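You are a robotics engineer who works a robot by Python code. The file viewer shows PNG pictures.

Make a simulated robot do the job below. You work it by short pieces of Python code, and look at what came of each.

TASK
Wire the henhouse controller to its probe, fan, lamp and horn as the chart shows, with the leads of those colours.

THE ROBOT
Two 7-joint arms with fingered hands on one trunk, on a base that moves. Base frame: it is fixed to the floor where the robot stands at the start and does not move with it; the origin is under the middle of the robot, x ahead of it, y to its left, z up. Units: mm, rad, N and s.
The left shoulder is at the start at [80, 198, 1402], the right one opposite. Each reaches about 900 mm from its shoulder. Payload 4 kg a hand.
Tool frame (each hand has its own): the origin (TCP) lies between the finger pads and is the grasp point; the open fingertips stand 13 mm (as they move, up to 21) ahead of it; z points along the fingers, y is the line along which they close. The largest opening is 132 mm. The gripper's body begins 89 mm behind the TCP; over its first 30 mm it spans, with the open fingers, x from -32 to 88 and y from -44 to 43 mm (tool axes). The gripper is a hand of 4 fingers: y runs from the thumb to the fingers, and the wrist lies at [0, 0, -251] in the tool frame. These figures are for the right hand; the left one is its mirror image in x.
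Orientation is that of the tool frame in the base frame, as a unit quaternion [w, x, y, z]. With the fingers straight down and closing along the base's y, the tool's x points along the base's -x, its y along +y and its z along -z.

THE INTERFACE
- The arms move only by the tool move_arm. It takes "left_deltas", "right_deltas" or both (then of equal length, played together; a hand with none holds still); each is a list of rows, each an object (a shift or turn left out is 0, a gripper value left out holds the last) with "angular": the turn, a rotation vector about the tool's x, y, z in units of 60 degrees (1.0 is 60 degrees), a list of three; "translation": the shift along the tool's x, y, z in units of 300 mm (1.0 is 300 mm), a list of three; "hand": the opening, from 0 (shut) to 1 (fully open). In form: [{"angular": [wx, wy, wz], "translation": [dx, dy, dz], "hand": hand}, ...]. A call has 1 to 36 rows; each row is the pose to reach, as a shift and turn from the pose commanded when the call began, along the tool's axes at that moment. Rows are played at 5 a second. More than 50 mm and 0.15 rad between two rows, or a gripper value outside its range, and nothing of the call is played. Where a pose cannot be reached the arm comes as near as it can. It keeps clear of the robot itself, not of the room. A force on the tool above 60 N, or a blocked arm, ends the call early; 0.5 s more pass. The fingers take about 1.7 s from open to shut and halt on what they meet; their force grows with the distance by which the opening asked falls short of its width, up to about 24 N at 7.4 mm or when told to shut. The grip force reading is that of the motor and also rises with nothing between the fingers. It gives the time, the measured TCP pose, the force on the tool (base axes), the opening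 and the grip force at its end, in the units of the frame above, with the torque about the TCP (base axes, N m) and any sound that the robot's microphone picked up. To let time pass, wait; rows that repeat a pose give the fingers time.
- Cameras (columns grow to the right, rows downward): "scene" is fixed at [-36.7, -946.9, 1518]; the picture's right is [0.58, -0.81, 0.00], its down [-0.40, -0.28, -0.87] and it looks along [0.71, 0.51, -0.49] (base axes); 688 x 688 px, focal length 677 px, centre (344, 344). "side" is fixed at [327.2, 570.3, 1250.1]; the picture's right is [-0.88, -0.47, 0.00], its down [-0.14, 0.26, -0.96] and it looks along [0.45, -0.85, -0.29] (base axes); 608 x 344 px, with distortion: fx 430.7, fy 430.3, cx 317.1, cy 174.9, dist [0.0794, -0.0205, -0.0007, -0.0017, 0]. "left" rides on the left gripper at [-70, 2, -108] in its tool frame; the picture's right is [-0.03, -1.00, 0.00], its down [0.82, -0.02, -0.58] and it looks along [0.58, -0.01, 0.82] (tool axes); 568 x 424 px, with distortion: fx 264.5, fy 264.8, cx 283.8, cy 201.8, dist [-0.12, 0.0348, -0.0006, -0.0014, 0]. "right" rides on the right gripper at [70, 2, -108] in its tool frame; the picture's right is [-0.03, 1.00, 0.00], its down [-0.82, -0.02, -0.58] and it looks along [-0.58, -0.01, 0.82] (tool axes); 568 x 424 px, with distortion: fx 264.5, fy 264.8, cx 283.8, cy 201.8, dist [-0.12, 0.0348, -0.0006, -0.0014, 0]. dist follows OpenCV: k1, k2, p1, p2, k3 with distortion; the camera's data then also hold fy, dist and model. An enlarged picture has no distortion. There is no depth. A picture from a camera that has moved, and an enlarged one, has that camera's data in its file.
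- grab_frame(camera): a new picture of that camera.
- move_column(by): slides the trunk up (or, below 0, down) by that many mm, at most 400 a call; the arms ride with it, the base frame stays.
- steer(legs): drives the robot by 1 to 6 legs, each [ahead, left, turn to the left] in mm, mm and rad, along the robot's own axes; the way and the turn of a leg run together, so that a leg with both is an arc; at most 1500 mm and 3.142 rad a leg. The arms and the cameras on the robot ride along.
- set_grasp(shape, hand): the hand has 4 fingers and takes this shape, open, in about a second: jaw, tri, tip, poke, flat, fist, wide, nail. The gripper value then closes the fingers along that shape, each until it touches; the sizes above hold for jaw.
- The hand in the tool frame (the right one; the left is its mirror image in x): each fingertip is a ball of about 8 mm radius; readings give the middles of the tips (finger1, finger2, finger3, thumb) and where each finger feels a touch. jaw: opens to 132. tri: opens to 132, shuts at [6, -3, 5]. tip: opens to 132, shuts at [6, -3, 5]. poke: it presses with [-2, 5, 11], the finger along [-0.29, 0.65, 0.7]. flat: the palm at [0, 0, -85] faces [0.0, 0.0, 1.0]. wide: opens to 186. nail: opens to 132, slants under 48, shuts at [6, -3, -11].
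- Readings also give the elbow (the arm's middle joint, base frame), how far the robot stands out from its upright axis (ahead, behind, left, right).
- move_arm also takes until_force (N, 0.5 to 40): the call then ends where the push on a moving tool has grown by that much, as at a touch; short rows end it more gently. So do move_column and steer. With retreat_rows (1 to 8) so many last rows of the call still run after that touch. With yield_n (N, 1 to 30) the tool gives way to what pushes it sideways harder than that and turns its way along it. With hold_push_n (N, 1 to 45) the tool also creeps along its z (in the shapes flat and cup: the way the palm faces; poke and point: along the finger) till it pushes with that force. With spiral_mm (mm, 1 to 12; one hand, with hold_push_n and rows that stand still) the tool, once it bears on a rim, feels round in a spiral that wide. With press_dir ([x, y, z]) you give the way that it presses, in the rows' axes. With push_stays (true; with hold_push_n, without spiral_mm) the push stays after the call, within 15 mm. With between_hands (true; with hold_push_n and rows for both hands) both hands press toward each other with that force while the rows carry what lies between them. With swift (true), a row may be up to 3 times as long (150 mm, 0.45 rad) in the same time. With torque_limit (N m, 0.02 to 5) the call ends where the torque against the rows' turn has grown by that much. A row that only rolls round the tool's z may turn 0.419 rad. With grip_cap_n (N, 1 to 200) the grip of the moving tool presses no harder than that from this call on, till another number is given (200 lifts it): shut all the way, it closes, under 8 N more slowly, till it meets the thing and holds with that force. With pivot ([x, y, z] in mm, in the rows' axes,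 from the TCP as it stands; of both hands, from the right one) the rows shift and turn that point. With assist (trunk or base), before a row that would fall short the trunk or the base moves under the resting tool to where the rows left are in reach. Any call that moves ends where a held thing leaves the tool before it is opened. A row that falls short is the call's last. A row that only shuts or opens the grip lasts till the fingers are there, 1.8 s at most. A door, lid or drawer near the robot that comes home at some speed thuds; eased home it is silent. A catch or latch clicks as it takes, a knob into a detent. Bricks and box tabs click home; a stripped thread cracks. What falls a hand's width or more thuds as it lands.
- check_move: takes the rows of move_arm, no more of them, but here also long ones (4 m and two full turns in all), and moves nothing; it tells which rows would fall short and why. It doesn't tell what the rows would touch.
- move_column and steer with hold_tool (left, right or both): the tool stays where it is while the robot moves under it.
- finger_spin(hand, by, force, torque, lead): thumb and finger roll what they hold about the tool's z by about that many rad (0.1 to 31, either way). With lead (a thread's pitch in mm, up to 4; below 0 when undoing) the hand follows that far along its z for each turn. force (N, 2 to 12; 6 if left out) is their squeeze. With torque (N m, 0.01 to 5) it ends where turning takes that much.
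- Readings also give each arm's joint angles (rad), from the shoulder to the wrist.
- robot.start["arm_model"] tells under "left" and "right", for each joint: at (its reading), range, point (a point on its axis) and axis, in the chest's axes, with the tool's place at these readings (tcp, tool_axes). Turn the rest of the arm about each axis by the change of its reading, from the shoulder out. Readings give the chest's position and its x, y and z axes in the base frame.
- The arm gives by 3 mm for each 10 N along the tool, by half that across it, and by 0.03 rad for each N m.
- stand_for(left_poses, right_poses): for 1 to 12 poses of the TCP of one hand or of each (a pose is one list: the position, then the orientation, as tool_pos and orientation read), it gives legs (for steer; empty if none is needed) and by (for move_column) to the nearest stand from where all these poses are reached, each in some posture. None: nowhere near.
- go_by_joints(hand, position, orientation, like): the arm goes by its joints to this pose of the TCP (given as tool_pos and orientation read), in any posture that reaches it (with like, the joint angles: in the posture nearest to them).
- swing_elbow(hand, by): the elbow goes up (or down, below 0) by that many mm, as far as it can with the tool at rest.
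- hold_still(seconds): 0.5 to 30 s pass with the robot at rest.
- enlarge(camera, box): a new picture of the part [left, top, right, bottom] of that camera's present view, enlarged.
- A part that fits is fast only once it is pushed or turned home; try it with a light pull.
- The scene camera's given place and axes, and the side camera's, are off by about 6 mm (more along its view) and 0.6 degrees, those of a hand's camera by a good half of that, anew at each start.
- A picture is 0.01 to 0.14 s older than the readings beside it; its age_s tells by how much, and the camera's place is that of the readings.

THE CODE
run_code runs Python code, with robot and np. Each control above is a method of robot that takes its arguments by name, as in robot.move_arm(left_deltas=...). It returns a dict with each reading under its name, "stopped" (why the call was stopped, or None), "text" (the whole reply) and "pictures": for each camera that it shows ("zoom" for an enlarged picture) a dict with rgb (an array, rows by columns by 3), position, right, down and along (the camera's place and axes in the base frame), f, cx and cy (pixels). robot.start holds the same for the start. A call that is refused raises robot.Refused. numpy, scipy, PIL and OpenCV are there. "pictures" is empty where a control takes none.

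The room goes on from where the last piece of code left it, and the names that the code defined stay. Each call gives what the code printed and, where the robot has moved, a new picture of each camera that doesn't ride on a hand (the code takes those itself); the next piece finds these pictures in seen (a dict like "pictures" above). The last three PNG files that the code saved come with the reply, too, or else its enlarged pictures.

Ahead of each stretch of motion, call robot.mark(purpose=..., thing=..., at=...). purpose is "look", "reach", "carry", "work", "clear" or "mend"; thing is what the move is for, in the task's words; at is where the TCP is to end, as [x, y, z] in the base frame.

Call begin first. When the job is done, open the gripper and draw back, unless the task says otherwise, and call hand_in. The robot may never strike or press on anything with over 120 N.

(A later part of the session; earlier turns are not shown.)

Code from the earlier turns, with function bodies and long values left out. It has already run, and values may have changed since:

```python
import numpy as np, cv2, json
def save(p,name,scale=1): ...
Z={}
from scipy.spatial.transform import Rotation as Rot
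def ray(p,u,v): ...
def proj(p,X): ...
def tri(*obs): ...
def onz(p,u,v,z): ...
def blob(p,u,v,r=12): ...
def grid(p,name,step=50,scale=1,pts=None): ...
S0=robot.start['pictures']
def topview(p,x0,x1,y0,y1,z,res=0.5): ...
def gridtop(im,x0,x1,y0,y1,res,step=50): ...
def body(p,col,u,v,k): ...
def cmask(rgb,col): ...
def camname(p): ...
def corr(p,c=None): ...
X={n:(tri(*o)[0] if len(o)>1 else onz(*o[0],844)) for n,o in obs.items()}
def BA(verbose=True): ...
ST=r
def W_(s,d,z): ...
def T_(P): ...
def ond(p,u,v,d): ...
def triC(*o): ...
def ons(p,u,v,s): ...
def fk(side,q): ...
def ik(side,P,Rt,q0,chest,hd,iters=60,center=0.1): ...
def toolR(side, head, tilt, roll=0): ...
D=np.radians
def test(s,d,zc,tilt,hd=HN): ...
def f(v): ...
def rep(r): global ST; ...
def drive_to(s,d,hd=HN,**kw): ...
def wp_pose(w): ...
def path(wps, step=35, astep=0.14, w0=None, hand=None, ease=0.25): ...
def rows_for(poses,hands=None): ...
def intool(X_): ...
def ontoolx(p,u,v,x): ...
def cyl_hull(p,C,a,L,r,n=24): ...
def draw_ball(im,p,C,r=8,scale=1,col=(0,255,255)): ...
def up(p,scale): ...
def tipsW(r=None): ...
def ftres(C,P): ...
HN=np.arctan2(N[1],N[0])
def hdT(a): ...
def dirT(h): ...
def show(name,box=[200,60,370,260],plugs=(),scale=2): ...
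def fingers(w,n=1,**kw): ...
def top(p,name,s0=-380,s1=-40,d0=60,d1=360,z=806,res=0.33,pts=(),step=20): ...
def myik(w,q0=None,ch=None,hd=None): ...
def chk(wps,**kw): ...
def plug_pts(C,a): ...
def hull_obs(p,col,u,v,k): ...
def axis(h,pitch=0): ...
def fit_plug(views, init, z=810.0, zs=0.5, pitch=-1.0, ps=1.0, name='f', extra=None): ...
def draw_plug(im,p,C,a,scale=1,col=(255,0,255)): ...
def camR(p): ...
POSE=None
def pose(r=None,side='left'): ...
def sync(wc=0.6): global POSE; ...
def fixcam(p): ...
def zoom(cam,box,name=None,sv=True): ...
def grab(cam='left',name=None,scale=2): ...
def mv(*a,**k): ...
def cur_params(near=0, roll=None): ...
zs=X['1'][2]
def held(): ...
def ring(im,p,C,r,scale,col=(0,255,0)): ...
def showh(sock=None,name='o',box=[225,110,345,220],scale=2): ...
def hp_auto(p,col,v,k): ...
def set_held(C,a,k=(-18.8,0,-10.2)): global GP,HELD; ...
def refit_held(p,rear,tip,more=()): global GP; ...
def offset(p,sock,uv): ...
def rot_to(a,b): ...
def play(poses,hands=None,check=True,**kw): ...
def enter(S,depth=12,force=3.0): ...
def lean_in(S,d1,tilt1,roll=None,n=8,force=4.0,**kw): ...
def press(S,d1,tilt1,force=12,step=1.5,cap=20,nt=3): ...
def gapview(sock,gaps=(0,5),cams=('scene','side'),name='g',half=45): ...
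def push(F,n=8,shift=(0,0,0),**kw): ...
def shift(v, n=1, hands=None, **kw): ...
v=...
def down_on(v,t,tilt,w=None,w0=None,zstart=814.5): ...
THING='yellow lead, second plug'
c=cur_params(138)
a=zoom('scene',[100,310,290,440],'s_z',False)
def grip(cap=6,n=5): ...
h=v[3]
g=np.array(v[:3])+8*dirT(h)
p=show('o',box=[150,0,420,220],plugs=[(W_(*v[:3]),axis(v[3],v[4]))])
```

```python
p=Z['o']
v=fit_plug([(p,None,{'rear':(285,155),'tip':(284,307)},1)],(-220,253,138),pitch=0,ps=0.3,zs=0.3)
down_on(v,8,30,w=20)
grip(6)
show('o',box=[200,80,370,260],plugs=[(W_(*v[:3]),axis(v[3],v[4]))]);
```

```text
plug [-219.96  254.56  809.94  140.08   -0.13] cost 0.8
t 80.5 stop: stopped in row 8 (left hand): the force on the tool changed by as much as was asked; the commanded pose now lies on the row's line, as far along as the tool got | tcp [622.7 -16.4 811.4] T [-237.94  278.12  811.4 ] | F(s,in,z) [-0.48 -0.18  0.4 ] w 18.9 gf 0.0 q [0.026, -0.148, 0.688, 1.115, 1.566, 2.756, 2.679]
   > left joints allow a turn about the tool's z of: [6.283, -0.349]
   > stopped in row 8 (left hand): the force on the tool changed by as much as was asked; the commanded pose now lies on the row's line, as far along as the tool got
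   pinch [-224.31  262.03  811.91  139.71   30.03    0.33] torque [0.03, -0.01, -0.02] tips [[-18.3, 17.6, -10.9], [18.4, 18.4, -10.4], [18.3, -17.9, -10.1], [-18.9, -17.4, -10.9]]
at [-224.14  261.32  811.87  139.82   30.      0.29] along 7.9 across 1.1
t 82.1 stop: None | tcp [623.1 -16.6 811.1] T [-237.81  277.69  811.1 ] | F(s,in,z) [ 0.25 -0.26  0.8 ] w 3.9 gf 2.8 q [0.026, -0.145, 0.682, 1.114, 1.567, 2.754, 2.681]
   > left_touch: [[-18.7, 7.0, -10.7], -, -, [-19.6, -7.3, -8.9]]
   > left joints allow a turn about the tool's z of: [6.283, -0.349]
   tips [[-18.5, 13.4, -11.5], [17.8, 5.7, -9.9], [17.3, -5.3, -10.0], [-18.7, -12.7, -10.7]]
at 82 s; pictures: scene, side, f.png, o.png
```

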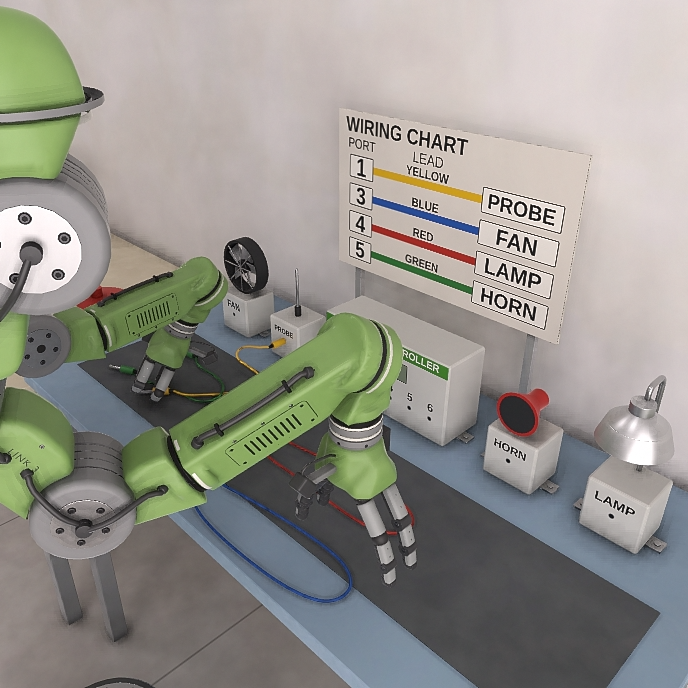

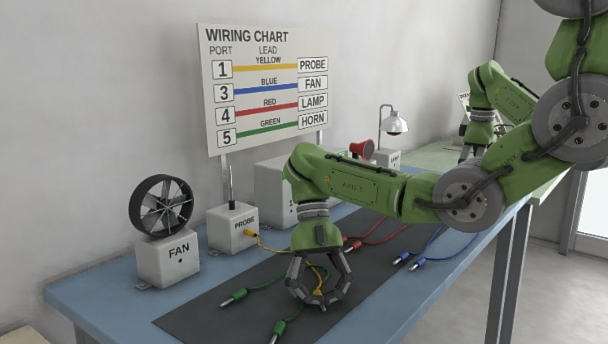

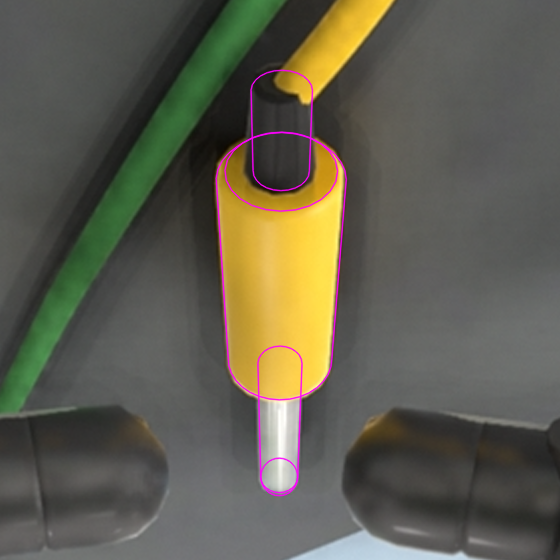

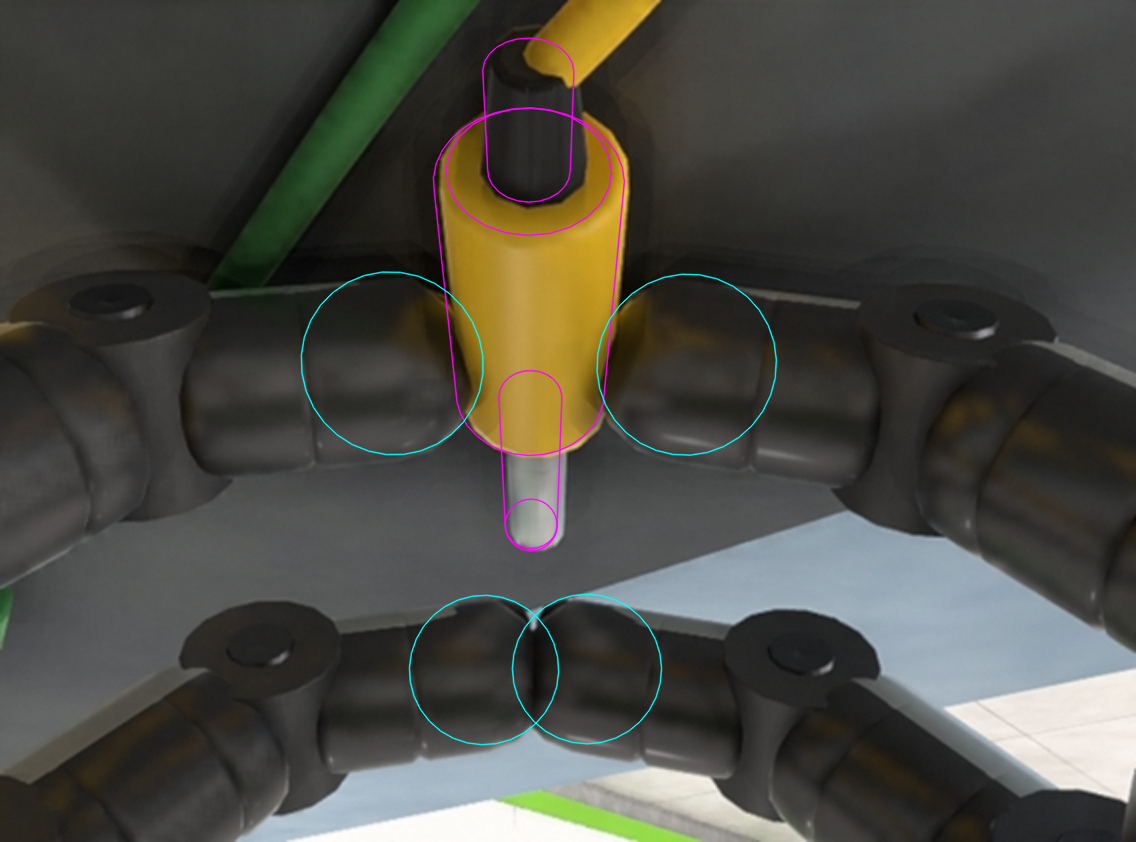

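```python
robot.mark(purpose='carry',thing='yellow lead, second plug (over the green lead, to free it)',at=wp_pose([-258,199,812.5,100,30,0])[0].tolist())
c=cur_params(138)
mv([[c[0]-1,c[1]-3,835,138,30],[-245,222,845,118,30],[-258,200,832,100,30],[-258,199,813,100,30]],step=16,astep=0.1)
a=zoom('scene',[100,310,290,440],'s_z',False);top(a,'t1',s0=-380,s1=-40,d0=20,d1=330)
zoom('side',[205,220,365,344],'d_z');
```

```text
t 84.8 stop: None | tcp [703.3  11.2 812.5] T [-278.76  203.34  812.5 ] | F(s,in,z) [-0.68  0.39 -0.6 ] w 2.2 gf 5.9 q [0.019, -0.087, 0.546, 1.229, 1.85, 2.175, 2.463]
   > left_touch: [[-18.7, 6.6, -10.4], -, -, [-19.0, -6.4, -10.4]]
   > left joints allow a turn about the tool's z of: [5.934, -0.524]
   pinch [-258.01  199.57  812.97  100.31   30.15   -0.32] rows 11
at 85 s; pictures: scene, side, t1.png, d_z.png
```

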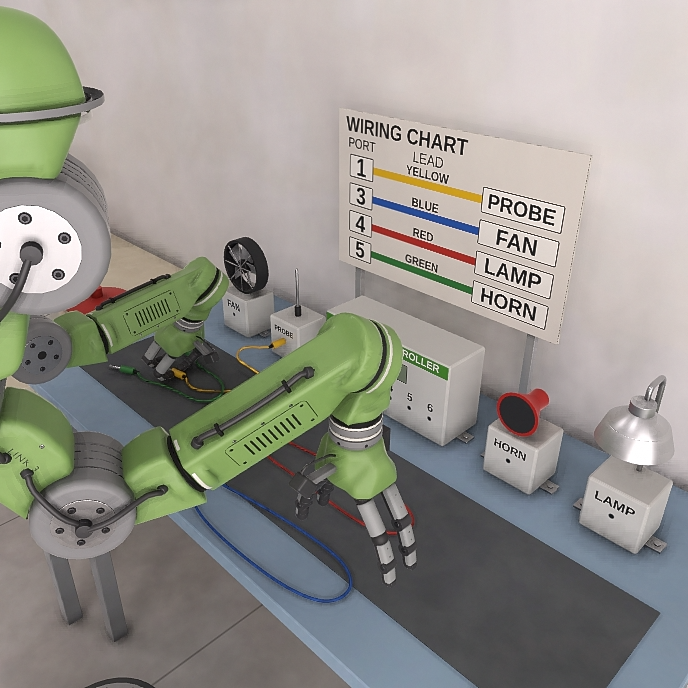

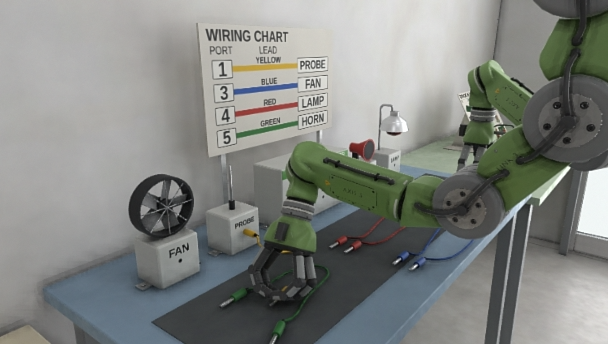

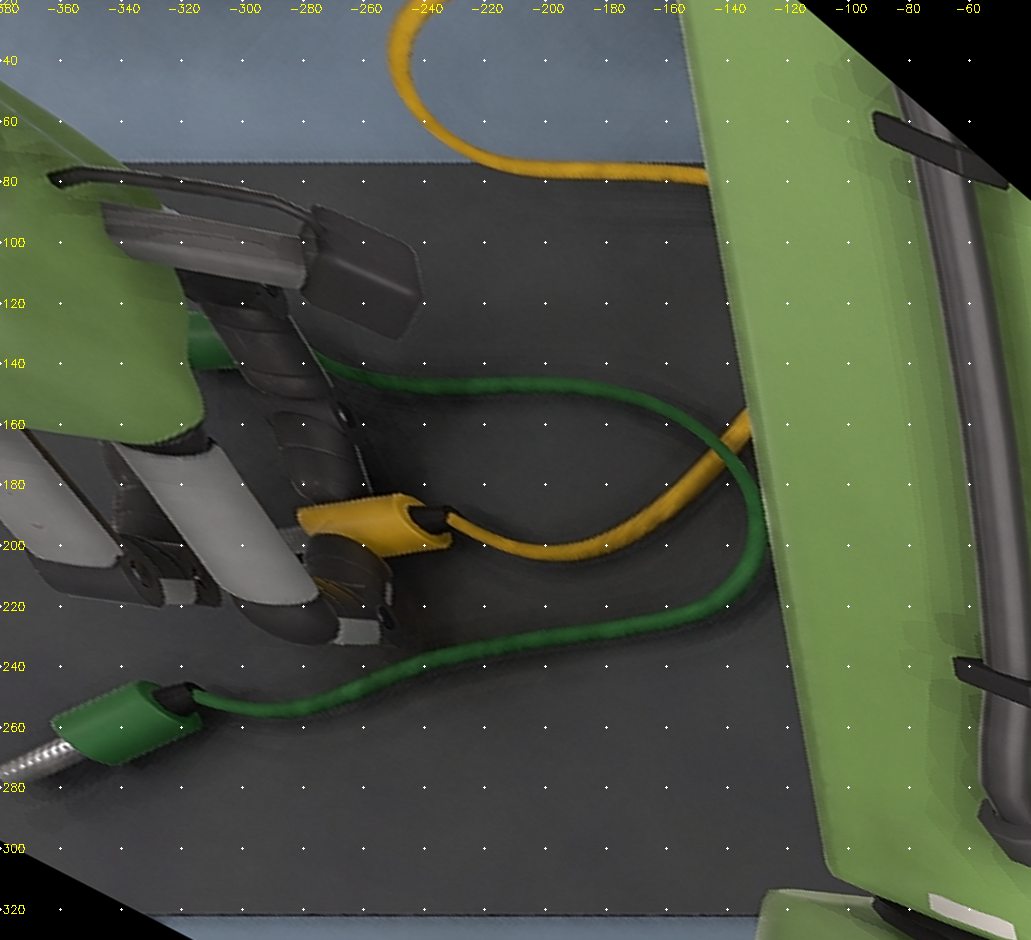

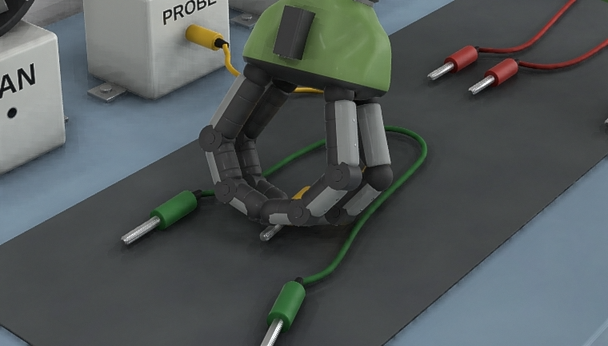

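```python
def ev(w,s,d=665,zc=1328,q0=None):
    best=None
    for q0 in ([0,0,0.3,1.3,2.2,1.2,1.2+D(w[3])*0.7],[-0.4,0.3,0.3,1.0,1.5,1.0,2.0]):
        q,ep,er,mg=myik(w,q0=q0,ch=W_(s,d,zc),hd=HN)
        if ep<1 and er<0.01 and (best is None or mg>best[0]): best=(mg,q)
    return '%5.2f'%best[0] if best else '  -  '
stands=[50,130,200,260,320,370,410]
print(' '*26,' '.join('%5d'%s for s in stands))
for lab,w in [('R1 pick',[9,157,812,90,47,0]),('R2 pick',[9,197,812,90,47,0]),('4 r0',[135,22,846,0,70,0]),('4 r20',[135,22,846,0,70,20]),('lamp enter',[552,65,846,0,47,0]),('lamp r0',[552,22,846,0,70,0]),('lamp r-25',[552,22,846,0,70,-25]),('G1 pick',[-292,136,812,91,47,0]),('horn',[382,22,846,0,70,0]),('G2 pick',[30,230,812,95,47,0]),('5 r30',[180,22,846,0,70,30]),('B1 pick',[29,306,812,90,47,0]),('3 r-30',[90,22,846,0,70,-30]),('3 r-30 enter',[90,65,846,0,47,-30]),('Y2 pick',[-240,196,812,100,47,0]),('1 r0',[0,22,846,0,70,0]),('1 r20',[0,22,846,0,70,20]),('B2 pick',[30,344,810,88,47,0]),('fan r25',[-327,22,846,0,70,25]),('fan r40',[-327,22,846,0,70,40])]:
    print('%-26s'%lab,' '.join(ev(w,s) for s in stands))
```

```text
50   130   200   260   320   370   410
R1 pick                     0.06  0.32  0.41  0.45  0.48  0.49  0.51
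R2 pick                     0.28  0.35  0.47  0.51  0.53  0.55  0.56
4 r0                        0.25  0.42  0.61  0.46   -    0.19  0.12
4 r20                       0.47  0.61  0.67  0.72  0.65  0.40  0.49
lamp enter                   -     -     -     -    0.41  0.60  0.68
lamp r0                      -     -     -     -     -     -    0.10
lamp r-25                    -     -     -     -     -     -     -  
G1 pick                     0.44  0.47  0.48  0.47  0.43  0.32   -  
horn                         -     -     -    0.16  0.30  0.41  0.50
G2 pick                     0.13  0.15  0.26  0.41  0.55  0.55  0.56
5 r30                       0.24  0.56  0.64  0.67  0.70  0.76  0.73
B1 pick                     0.01  0.06  0.15  0.35  0.58  0.58  0.60
3 r-30                       -    0.35  0.28  0.00   -     -     -  
3 r-30 enter                 -     -     -     -     -     -     -  
Y2 pick                     0.49  0.50  0.50  0.51  0.50  0.48  0.44
1 r0                        0.57  0.43  0.34  0.14  0.10  0.00  0.00
1 r20                       0.66  0.72  0.58  0.26  0.29  0.24  0.23
B2 pick                     0.00  0.03  0.09  0.31  0.56  0.55  0.57
fan r25                     0.29  0.27  0.29  0.33   -     -     -  
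fan r40                     0.61  0.44  0.42  0.44   -     -     -
at 85 s; pictures: none, as the robot has not moved
```

```python
def PQ(w):
    P,Rm=wp_pose(list(w)+[0]*(6-len(w)));q=Rot.from_matrix(Rm).as_quat();return [*P.tolist(),q[3],q[0],q[1],q[2]]
def sf(ws):
    r=robot.stand_for(left_poses=[PQ(w) for w in ws]);print(r['text'])
    if r.get('legs'):
        x,y,h=ST['robot x, y, heading']
        for a_,l_,t_ in r['legs']:
            k=1 if abs(t_)<1e-6 else np.sin(t_/2)/(t_/2);m=h+t_/2
            x+=k*(a_*np.cos(m)-l_*np.sin(m));y+=k*(a_*np.sin(m)+l_*np.cos(m));h+=t_
        print('  ->',T_([x,y,0]),np.degrees(h-HN))
sf([[9,157,812,90,47,0],[135,22,846,0,70,20],[552,65,846,0,47,0],[552,22,846,0,70,0],[-292,136,812,91,47,0],[382,22,846,0,70,0],[180,22,846,0,70,30]])
for zc in (1328,1280):
  for dd in (640,665):
    print(zc,dd,[ev(w,s,dd,zc) for s in (340,370) for w in ([552,22,846,0,70,0],[-292,136,812,91,47,0],[135,22,846,0,70,20])])
p=corr(S0['side'])
b=zoom('side',[420,120,600,220],'d_z')
p=corr(seen['side'] if 'cam' in seen['side'] else dict(seen['side'],cam='side'))
for uv in [(510,166),(530,168),(553,165),(520,196),(532,197),(470,160)]: print(uv,T_(onz(p,*uv,800)))
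print('table right end',T_(onz(corr(S0['scene']),660,612,803)))
```

```text
legs: [[75.0, -300.0, 0.0]]
by: -200.0
  -> [348.43 584.57   0.  ] 0.3838193018223616
1328 640 ['  -  ', ' 0.50', ' 0.55', ' 0.03', ' 0.46', ' 0.37']
1328 665 ['  -  ', ' 0.41', ' 0.56', '  -  ', ' 0.32', ' 0.40']
1280 640 [' 0.22', ' 0.66', ' 0.36', ' 0.32', ' 0.62', ' 0.14']
1280 665 [' 0.12', ' 0.60', ' 0.35', ' 0.26', ' 0.54', ' 0.15']
(510, 166) [954.2  279.73 800.  ]
(530, 168) [969.81 345.26 800.  ]
(553, 165) [1067.24  402.92  800.  ]
(520, 196) [614.46 396.64 800.  ]
(532, 197) [627.04 427.03 800.  ]
(470, 160) [951.54 130.21 800.  ]
table right end [661.47  70.45 803.  ]
at 85 s; pictures: scene, side, d_z.png
```

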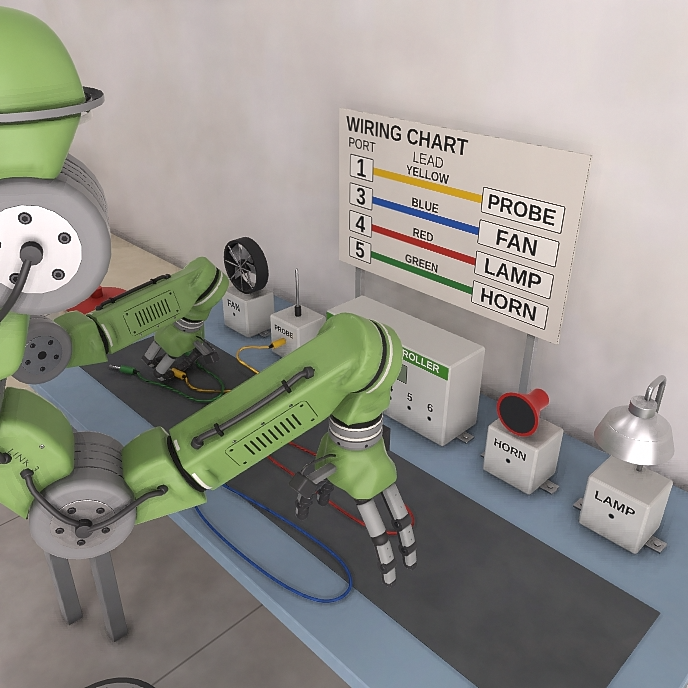

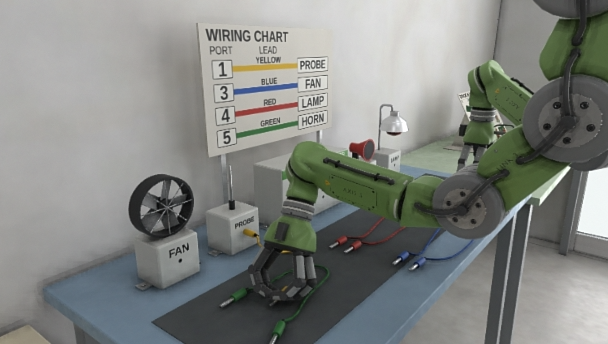

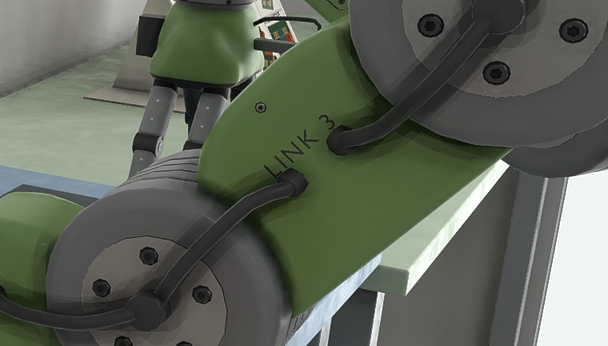

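```python
def ev(w,s,d=665,zc=1328,hd=0):
    best=None
    for q0 in ([0,0,0.3,1.3,2.2,1.2,1.2+D(w[3])*0.7],[-0.4,0.3,0.3,1.0,1.5,1.0,2.0]):
        q,ep,er,mg=myik(w,q0=q0,ch=W_(s,d,zc),hd=HN+D(hd))
        if ep<1 and er<0.01 and (best is None or mg>best[0]): best=(mg,q)
    return '%5.2f'%best[0] if best else '  -  '
cands=[(350,660,1328,-12),(375,660,1328,-12),(360,650,1328,-15),(360,660,1300,-12),(130,680,1328,0),(150,700,1328,0)]
for lab,w in [('R1 pick',[9,157,812,90,47,0]),('R2 pick',[9,197,812,90,47,0]),('4 enter r20',[135,65,846,0,47,20]),('4 r20',[135,22,846,0,70,20]),('lamp enter',[552,65,846,0,47,0]),('lamp r0',[552,22,846,0,70,0]),('lamp r15',[552,22,846,0,70,15]),('G1 pick',[-292,136,812,91,47,0]),('horn',[382,22,846,0,70,0]),('G2 pick',[30,230,812,95,47,0]),('5 r30',[180,22,846,0,70,30]),('B1 pick',[29,306,812,90,47,0]),('3 enter',[90,65,846,0,47,0]),('3 mid',[90,35,846,0,58,-13]),('3 r-25',[90,22,846,0,70,-25]),('Y2 pick',[-240,196,812,100,47,0]),('1 r0',[0,22,846,0,70,0]),('B2 pick',[30,344,810,88,47,0]),('fan enter',[-327,65,846,0,47,30]),('fan r30',[-327,22,846,0,70,30])]:
    print('%-16s'%lab,' '.join(ev(w,*c) for c in cands))
```

```text
R1 pick           0.55  0.56  0.57  0.66  0.26  0.22
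R2 pick           0.58  0.59  0.59  0.69  0.39  0.37
4 enter r20       0.38  0.30  0.33  0.36  0.80  0.80
4 r20             0.36  0.18  0.20  0.08  0.58  0.58
lamp enter        0.68  0.72  0.73  0.75   -     -  
lamp r0           0.10  0.17  0.19  0.28   -     -  
lamp r15          0.24  0.35  0.37  0.46   -     -  
G1 pick           0.54  0.50  0.58  0.61  0.44  0.39
horn              0.43  0.48  0.46  0.59   -     -  
G2 pick           0.58  0.58  0.58  0.65  0.20  0.29
5 r30             0.76  0.78  0.77  0.71  0.53  0.52
B1 pick           0.56  0.57  0.54  0.66  0.06  0.13
3 enter            -     -     -     -    0.38  0.32
3 mid              -     -     -     -    0.19  0.09
3 r-25             -     -     -     -    0.39  0.26
Y2 pick           0.57  0.57  0.61  0.67  0.47  0.44
1 r0              0.00  0.00  0.00   -    0.42  0.30
B2 pick           0.50  0.52  0.49  0.55  0.05  0.07
fan enter          -     -     -     -     -     -  
fan r30            -     -     -     -    0.30  0.31
at 85 s; pictures: none, as the robot has not moved
```

```python
robot.mark(purpose='clear',thing='yellow lead, second plug',at=W_(-275,215,890).tolist())
fingers(21)
mv([[-257,200,845,100,33],[-275,222,885,103,45]],step=25)
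a=zoom('scene',[100,310,290,440],'s_y2',False);b=zoom('side',[205,235,345,335],'d_y2',False);top(b,'t2',s0=-380,s1=-40,d0=20,d1=330)
vY2=fit_plug([(a,hp_auto(a,'Y',(-250,198),11),{},1),(b,hp_auto(b,'Y',(-250,198),13),{},1)],(-250,198,100),pitch=0,ps=0.3,zs=0.3)
robot.mark(purpose='reach',thing='red lead, farther plug',at=wp_pose([9,157,812,90,47,0])[0].tolist())
drive_to(365,650,HN-D(13))
sync();print(cur_params(90))
```

```text
t 86.1 stop: None | tcp [703.4  11.1 812.7] T [-278.68  203.22  812.7 ] | F(s,in,z) [-0.93 -0.46  0.3 ] w 21.0 gf 0.1 q [0.019, -0.087, 0.548, 1.23, 1.852, 2.175, 2.463]
   > left joints allow a turn about the tool's z of: [5.934, -0.524]
   tips [[-18.6, 18.2, -11.4], [17.4, 18.0, -10.9], [18.6, -19.0, -10.1], [-18.5, -18.0, -11.5]]
t 88.3 stop: None | tcp [683.9  31.4 890.1] T [-295.39  225.87  890.1 ] | F(s,in,z) [0.15 0.33 0.2 ] w 21.1 gf 0.0 q [-0.063, -0.19, 0.759, 1.197, 1.381, 2.471, 2.243]
   > left joints allow a turn about the tool's z of: [5.76, -0.873]
   pinch [-275.41  221.25  885.18  103.11   44.91    0.35] rows 5
plug [-250.23  198.64  810.24   99.46   -0.03] cost 16.9
t 90.3 stop: None | tcp [ 689.3 -398.2  890.9] T [127.13 148.   890.9 ] | F(s,in,z) [ 0.46  0.28 -0.2 ] w 21.1 gf 0.0 q [-0.059, -0.192, 0.759, 1.199, 1.384, 2.466, 2.243]
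base [365.08 650.93   0.  ] -13.023393104238902
[147.51 148.24 885.84  89.94  45.08   0.23]
at 90 s; pictures: scene, side, t2.png, f.png
```

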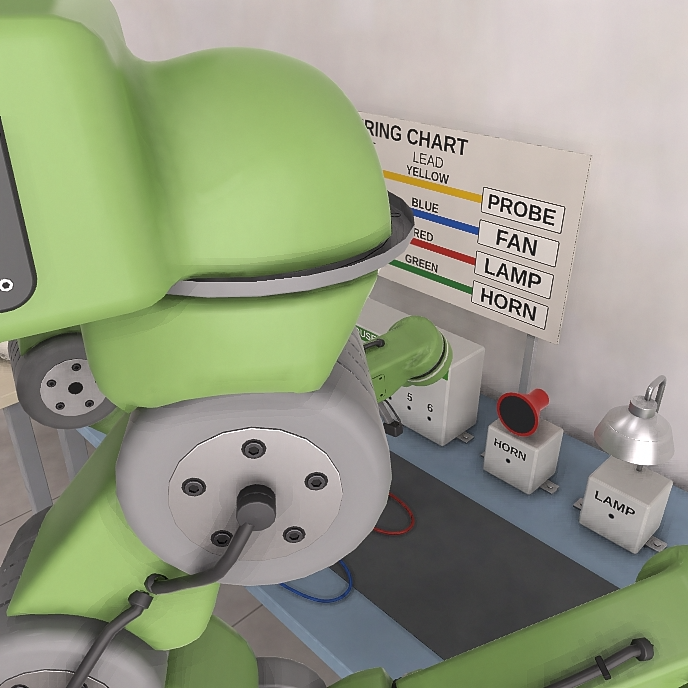

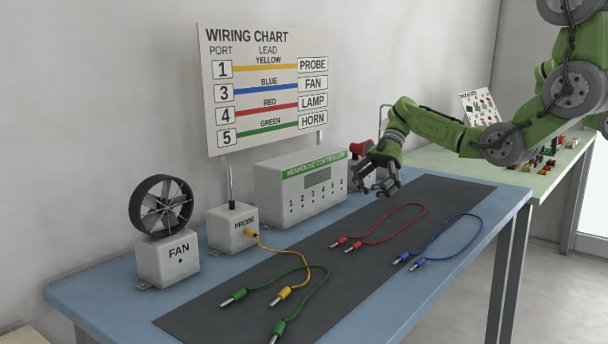

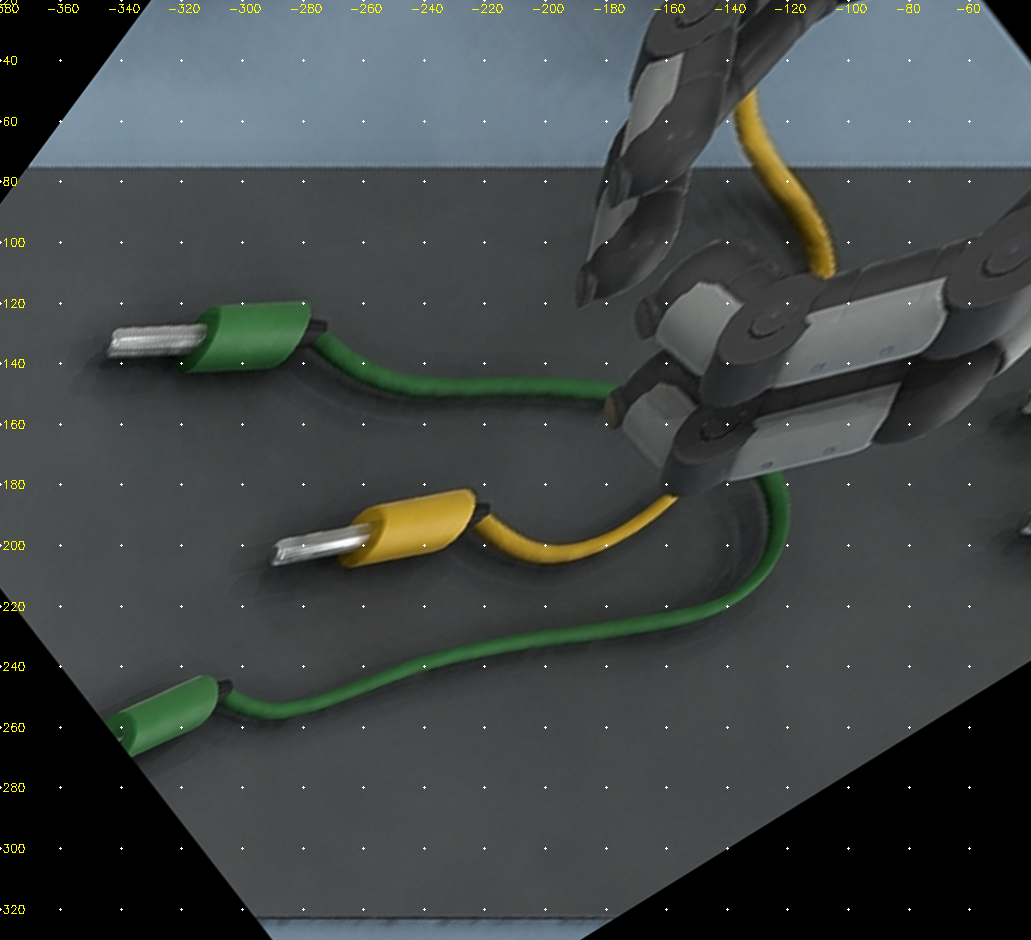

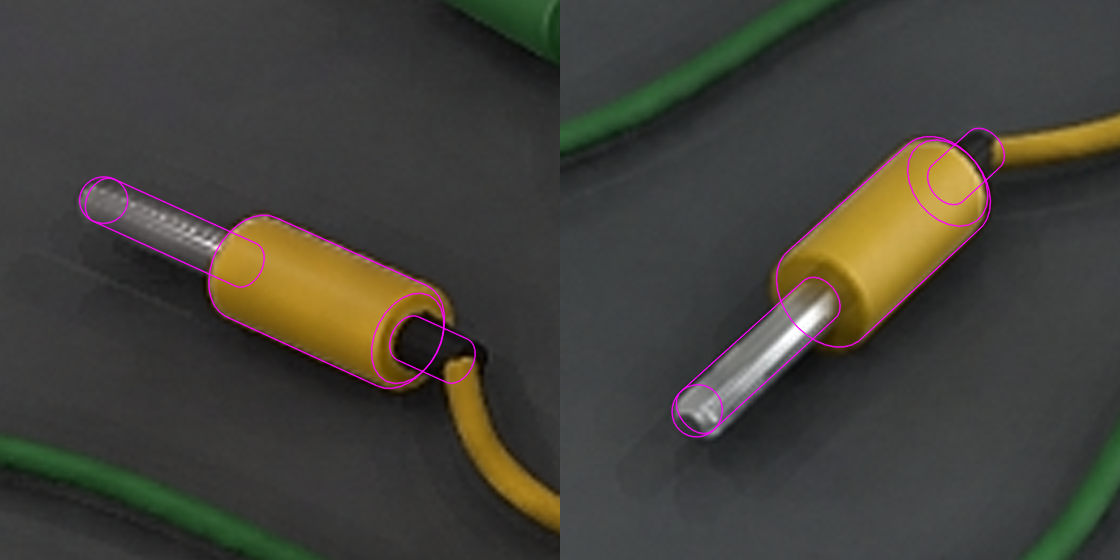

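```python
THING='red lead, farther plug'
robot.mark(purpose='reach',thing=THING,at=wp_pose([9,157,812,90,47,0])[0].tolist())
rep(robot.set_grasp(shape='tip',hand='left'))
GP=np.array([-18.,0,5]);sync()
mv([[50,155,868,90,47],[10,156.8,838,89.8,47]],step=18,hand=(1,22/132))
p=show('o',box=[150,0,420,220],plugs=[(X['R1'],axis(89.8)),(X['R2'],axis(89.8))]);print(cur_params(90),ST['left_fingertips'])
```

```text
t 91.2 stop: None | tcp [ 688.5 -395.9  889.3] T [124.99 149.17 889.3 ] | F(s,in,z) [ 0.62  0.51 -0.2 ] w 126.2 gf 0.0 q [-0.063, -0.19, 0.761, 1.197, 1.381, 2.471, 2.243]
t 94.1 stop: None | tcp [ 703.5 -274.1  855.4] T [  2.41 154.96 855.4 ] | F(s,in,z) [ 0.82 -0.06  0.  ] w 21.4 gf 0.0 q [0.236, -0.195, 0.583, 1.311, 1.642, 2.025, 2.37]
   > left joints allow a turn about the tool's z of: [5.76, -0.698]
   pinch [ 11.04 154.94 838.83  89.95  46.95  -0.09] rows 9
[ 10.5  154.82 838.54  89.93  47.    -0.04] [[-18.8, 18.7, 4.6], [17.6, 18.0, 5.3], [18.4, -17.7, 4.6], [-18.2, -18.9, 5.0]]
at 94 s; pictures: scene, side, o.png
```

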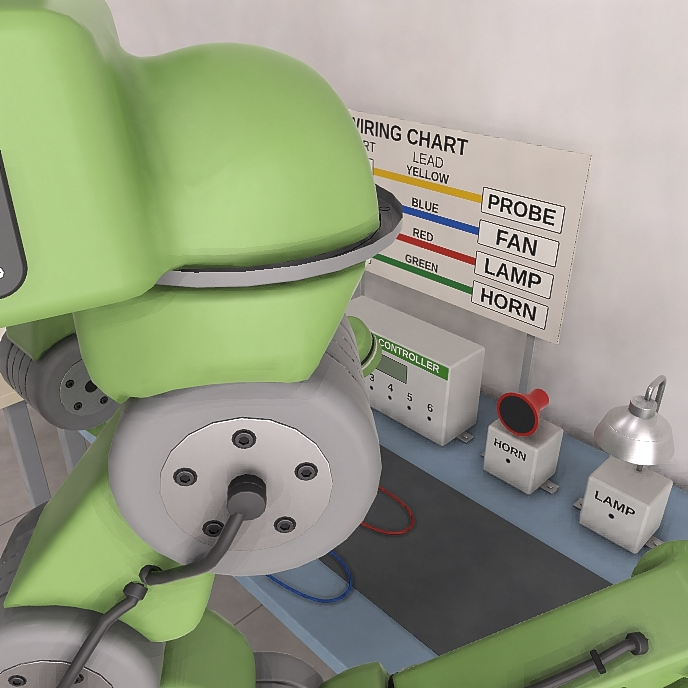

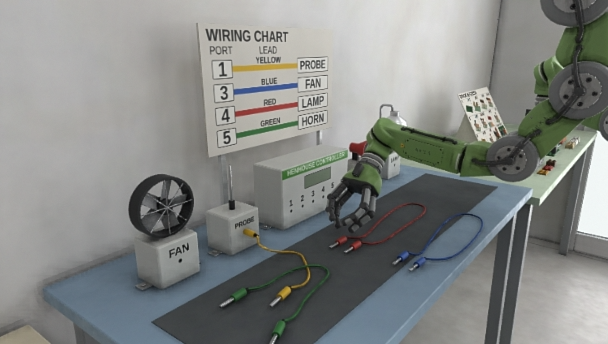

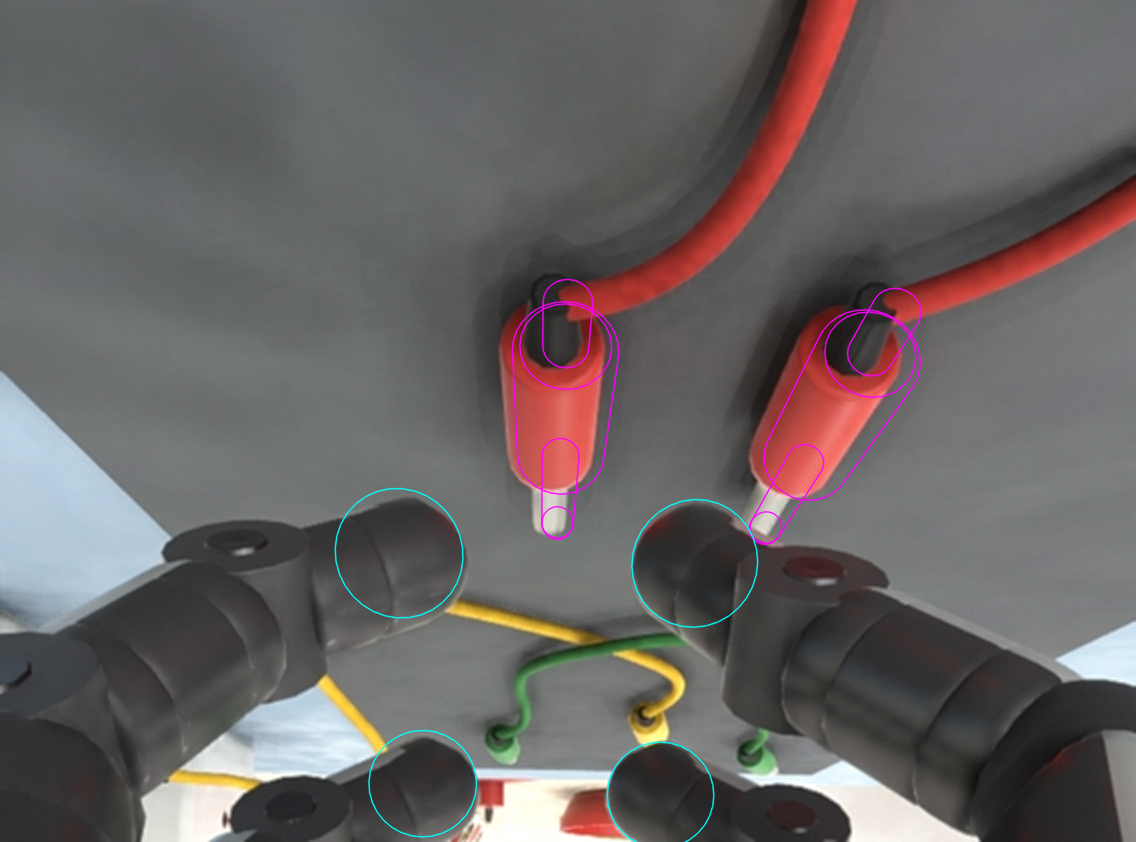

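```python
p=Z['o']
def prior(v0,sig=1.0):
    C0=W_(v0[0],v0[1],810);a0=axis(v0[2]);return lambda C,a:[((C-C0)@a0)/sig]
v=fit_plug([(p,None,{'rear':(276,172.5),'tip':(275,259)},1)],(-2,157,90),pitch=0,ps=0.3,zs=0.7,extra=prior((-2,157,90)))
down_on(v,-10,47,w=21)
p=show('o0',box=[200,80,370,260],plugs=[(W_(*v[:3]),axis(v[3],v[4]))]);zoom('side',[315,215,385,265],'d_z');
```

```text
plug [ -2.22 155.2  809.89  90.22  -0.17] cost 0.7
t 96.8 stop: stopped in row 9 (left hand): the force on the tool changed by as much as was asked; the commanded pose now lies on the row's line, as far along as the tool got | tcp [ 703.7 -271.5  829.3] T [ -0.19 155.2  829.3 ] | F(s,in,z) [-0.45  0.84 -0.3 ] w 20.7 gf 0.1 q [0.243, -0.162, 0.515, 1.271, 1.689, 1.943, 2.461]
   > left joints allow a turn about the tool's z of: [5.934, -0.524]
   > stopped in row 9 (left hand): the force on the tool changed by as much as was asked; the commanded pose now lies on the row's line, as far along as the tool got
   pinch [  8.43 155.2  812.72  89.99  47.02  -0.01] torque [0.0, 0.05, -0.03] tips [[-18.2, 17.8, 5.3], [17.6, 18.0, 5.3], [18.4, -17.7, 4.6], [-18.0, -17.9, 4.6]]
at [  7.99 155.49 812.    89.97  47.08  -0.04] along -10.2 across 0.3
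at 97 s; pictures: scene, side, f.png, o0.png, d_z.png
```

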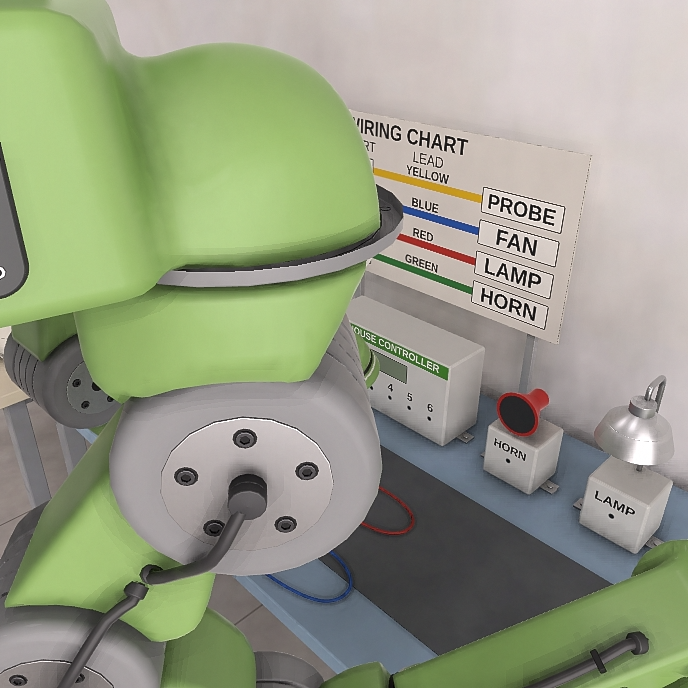

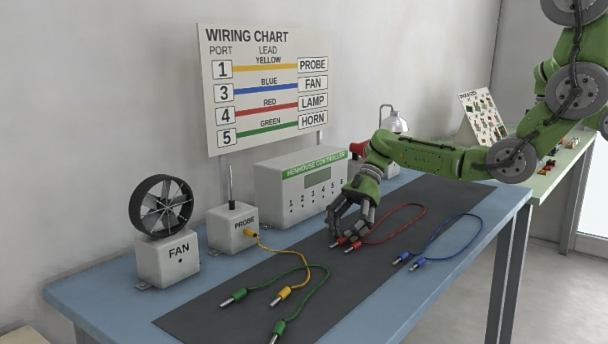

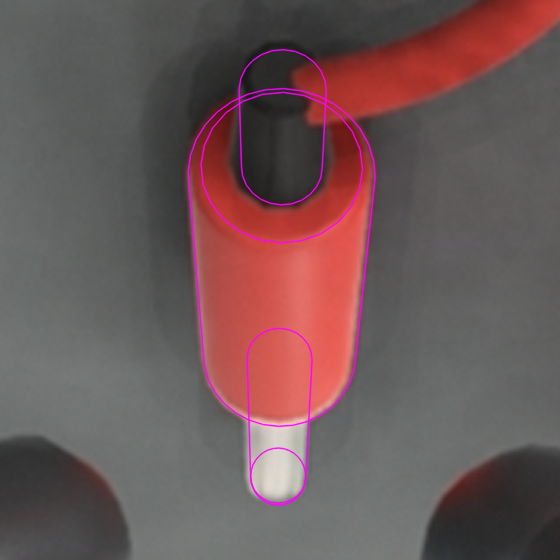

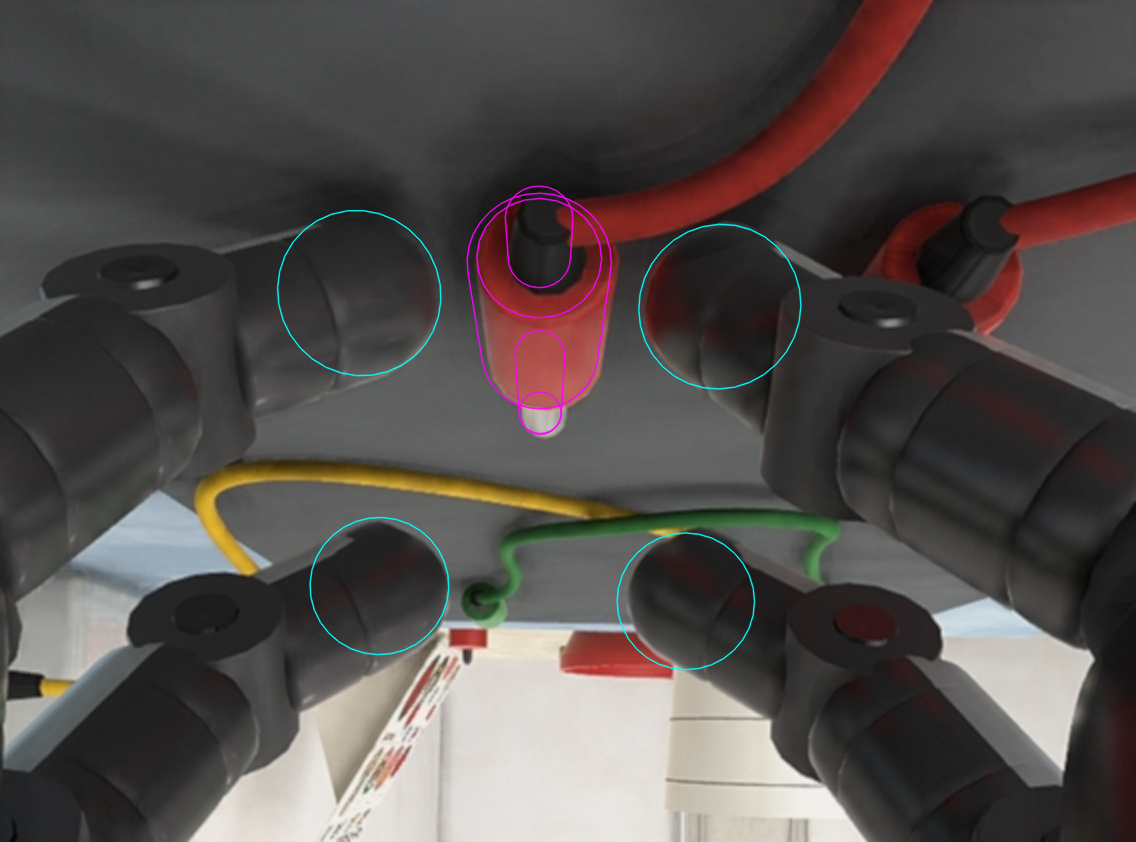

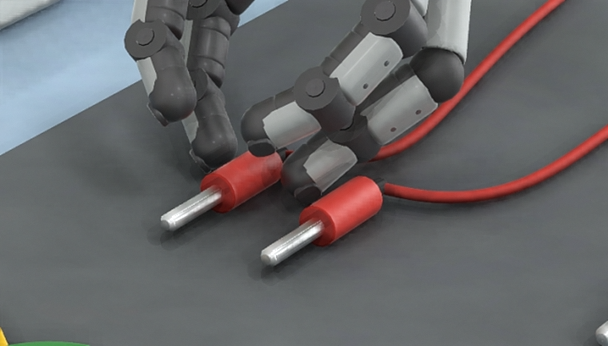

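```python
grip(5)
sync();set_held(W_(*v[:3]),axis(v[3],v[4]),k=(-19.3,0,6.5))
BOXT=[225,95,345,205];BOXN=[225,120,345,230]
showh(None,'o0',box=BOXT)
c=cur_params(90);s4=T_(X['4'])[0]
robot.mark(purpose='carry',thing='red lead, first plug to port 4',at=wp_pose([s4,24,zs,0,70,20])[0].tolist())
mv([[c[0]+6,c[1]-1,830,c[3]-2,47,0]],step=9)
print(ST['left_fingertips']);showh(None,'o',box=BOXT);
```

```text
t 98.5 stop: None | tcp [ 703.6 -271.4  829.5] T [ -0.27 155.32 829.5 ] | F(s,in,z) [ 0.36  0.87 -0.1 ] w 6.4 gf 2.7 q [0.244, -0.162, 0.515, 1.271, 1.689, 1.943, 2.463]
   > left_touch: [[-18.7, 7.0, 6.0], -, -, [-19.4, -6.8, 5.6]]
   > left joints allow a turn about the tool's z of: [5.934, -0.524]
   tips [[-17.7, 12.9, 5.0], [18.4, 6.9, 4.8], [18.3, -6.3, 5.0], [-18.5, -12.9, 5.0]]
held [-19.54   0.42   6.72] [ 0.68 -0.    0.73] g 24.9 lean 47.2
t 99.7 stop: None | tcp [ 704.8 -276.5  848.7] T [  4.56 153.27 848.7 ] | F(s,in,z) [ 0.61  0.61 -1.4 ] w 6.5 gf 3.8 q [0.229, -0.197, 0.56, 1.318, 1.669, 1.983, 2.386]
   > left_touch: [[-19.8, 6.5, 6.1], -, -, [-18.9, -7.3, 6.0]]
   > left joints allow a turn about the tool's z of: [5.76, -0.698]
   pinch [ 12.97 153.15 829.82  88.05  47.     0.03] rows 4
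[[-17.4, 12.8, 4.7], [18.4, 6.9, 4.8], [18.3, -6.3, 5.0], [-18.5, -12.9, 5.0]]
at 100 s; pictures: scene, side, o0.png, o.png
```

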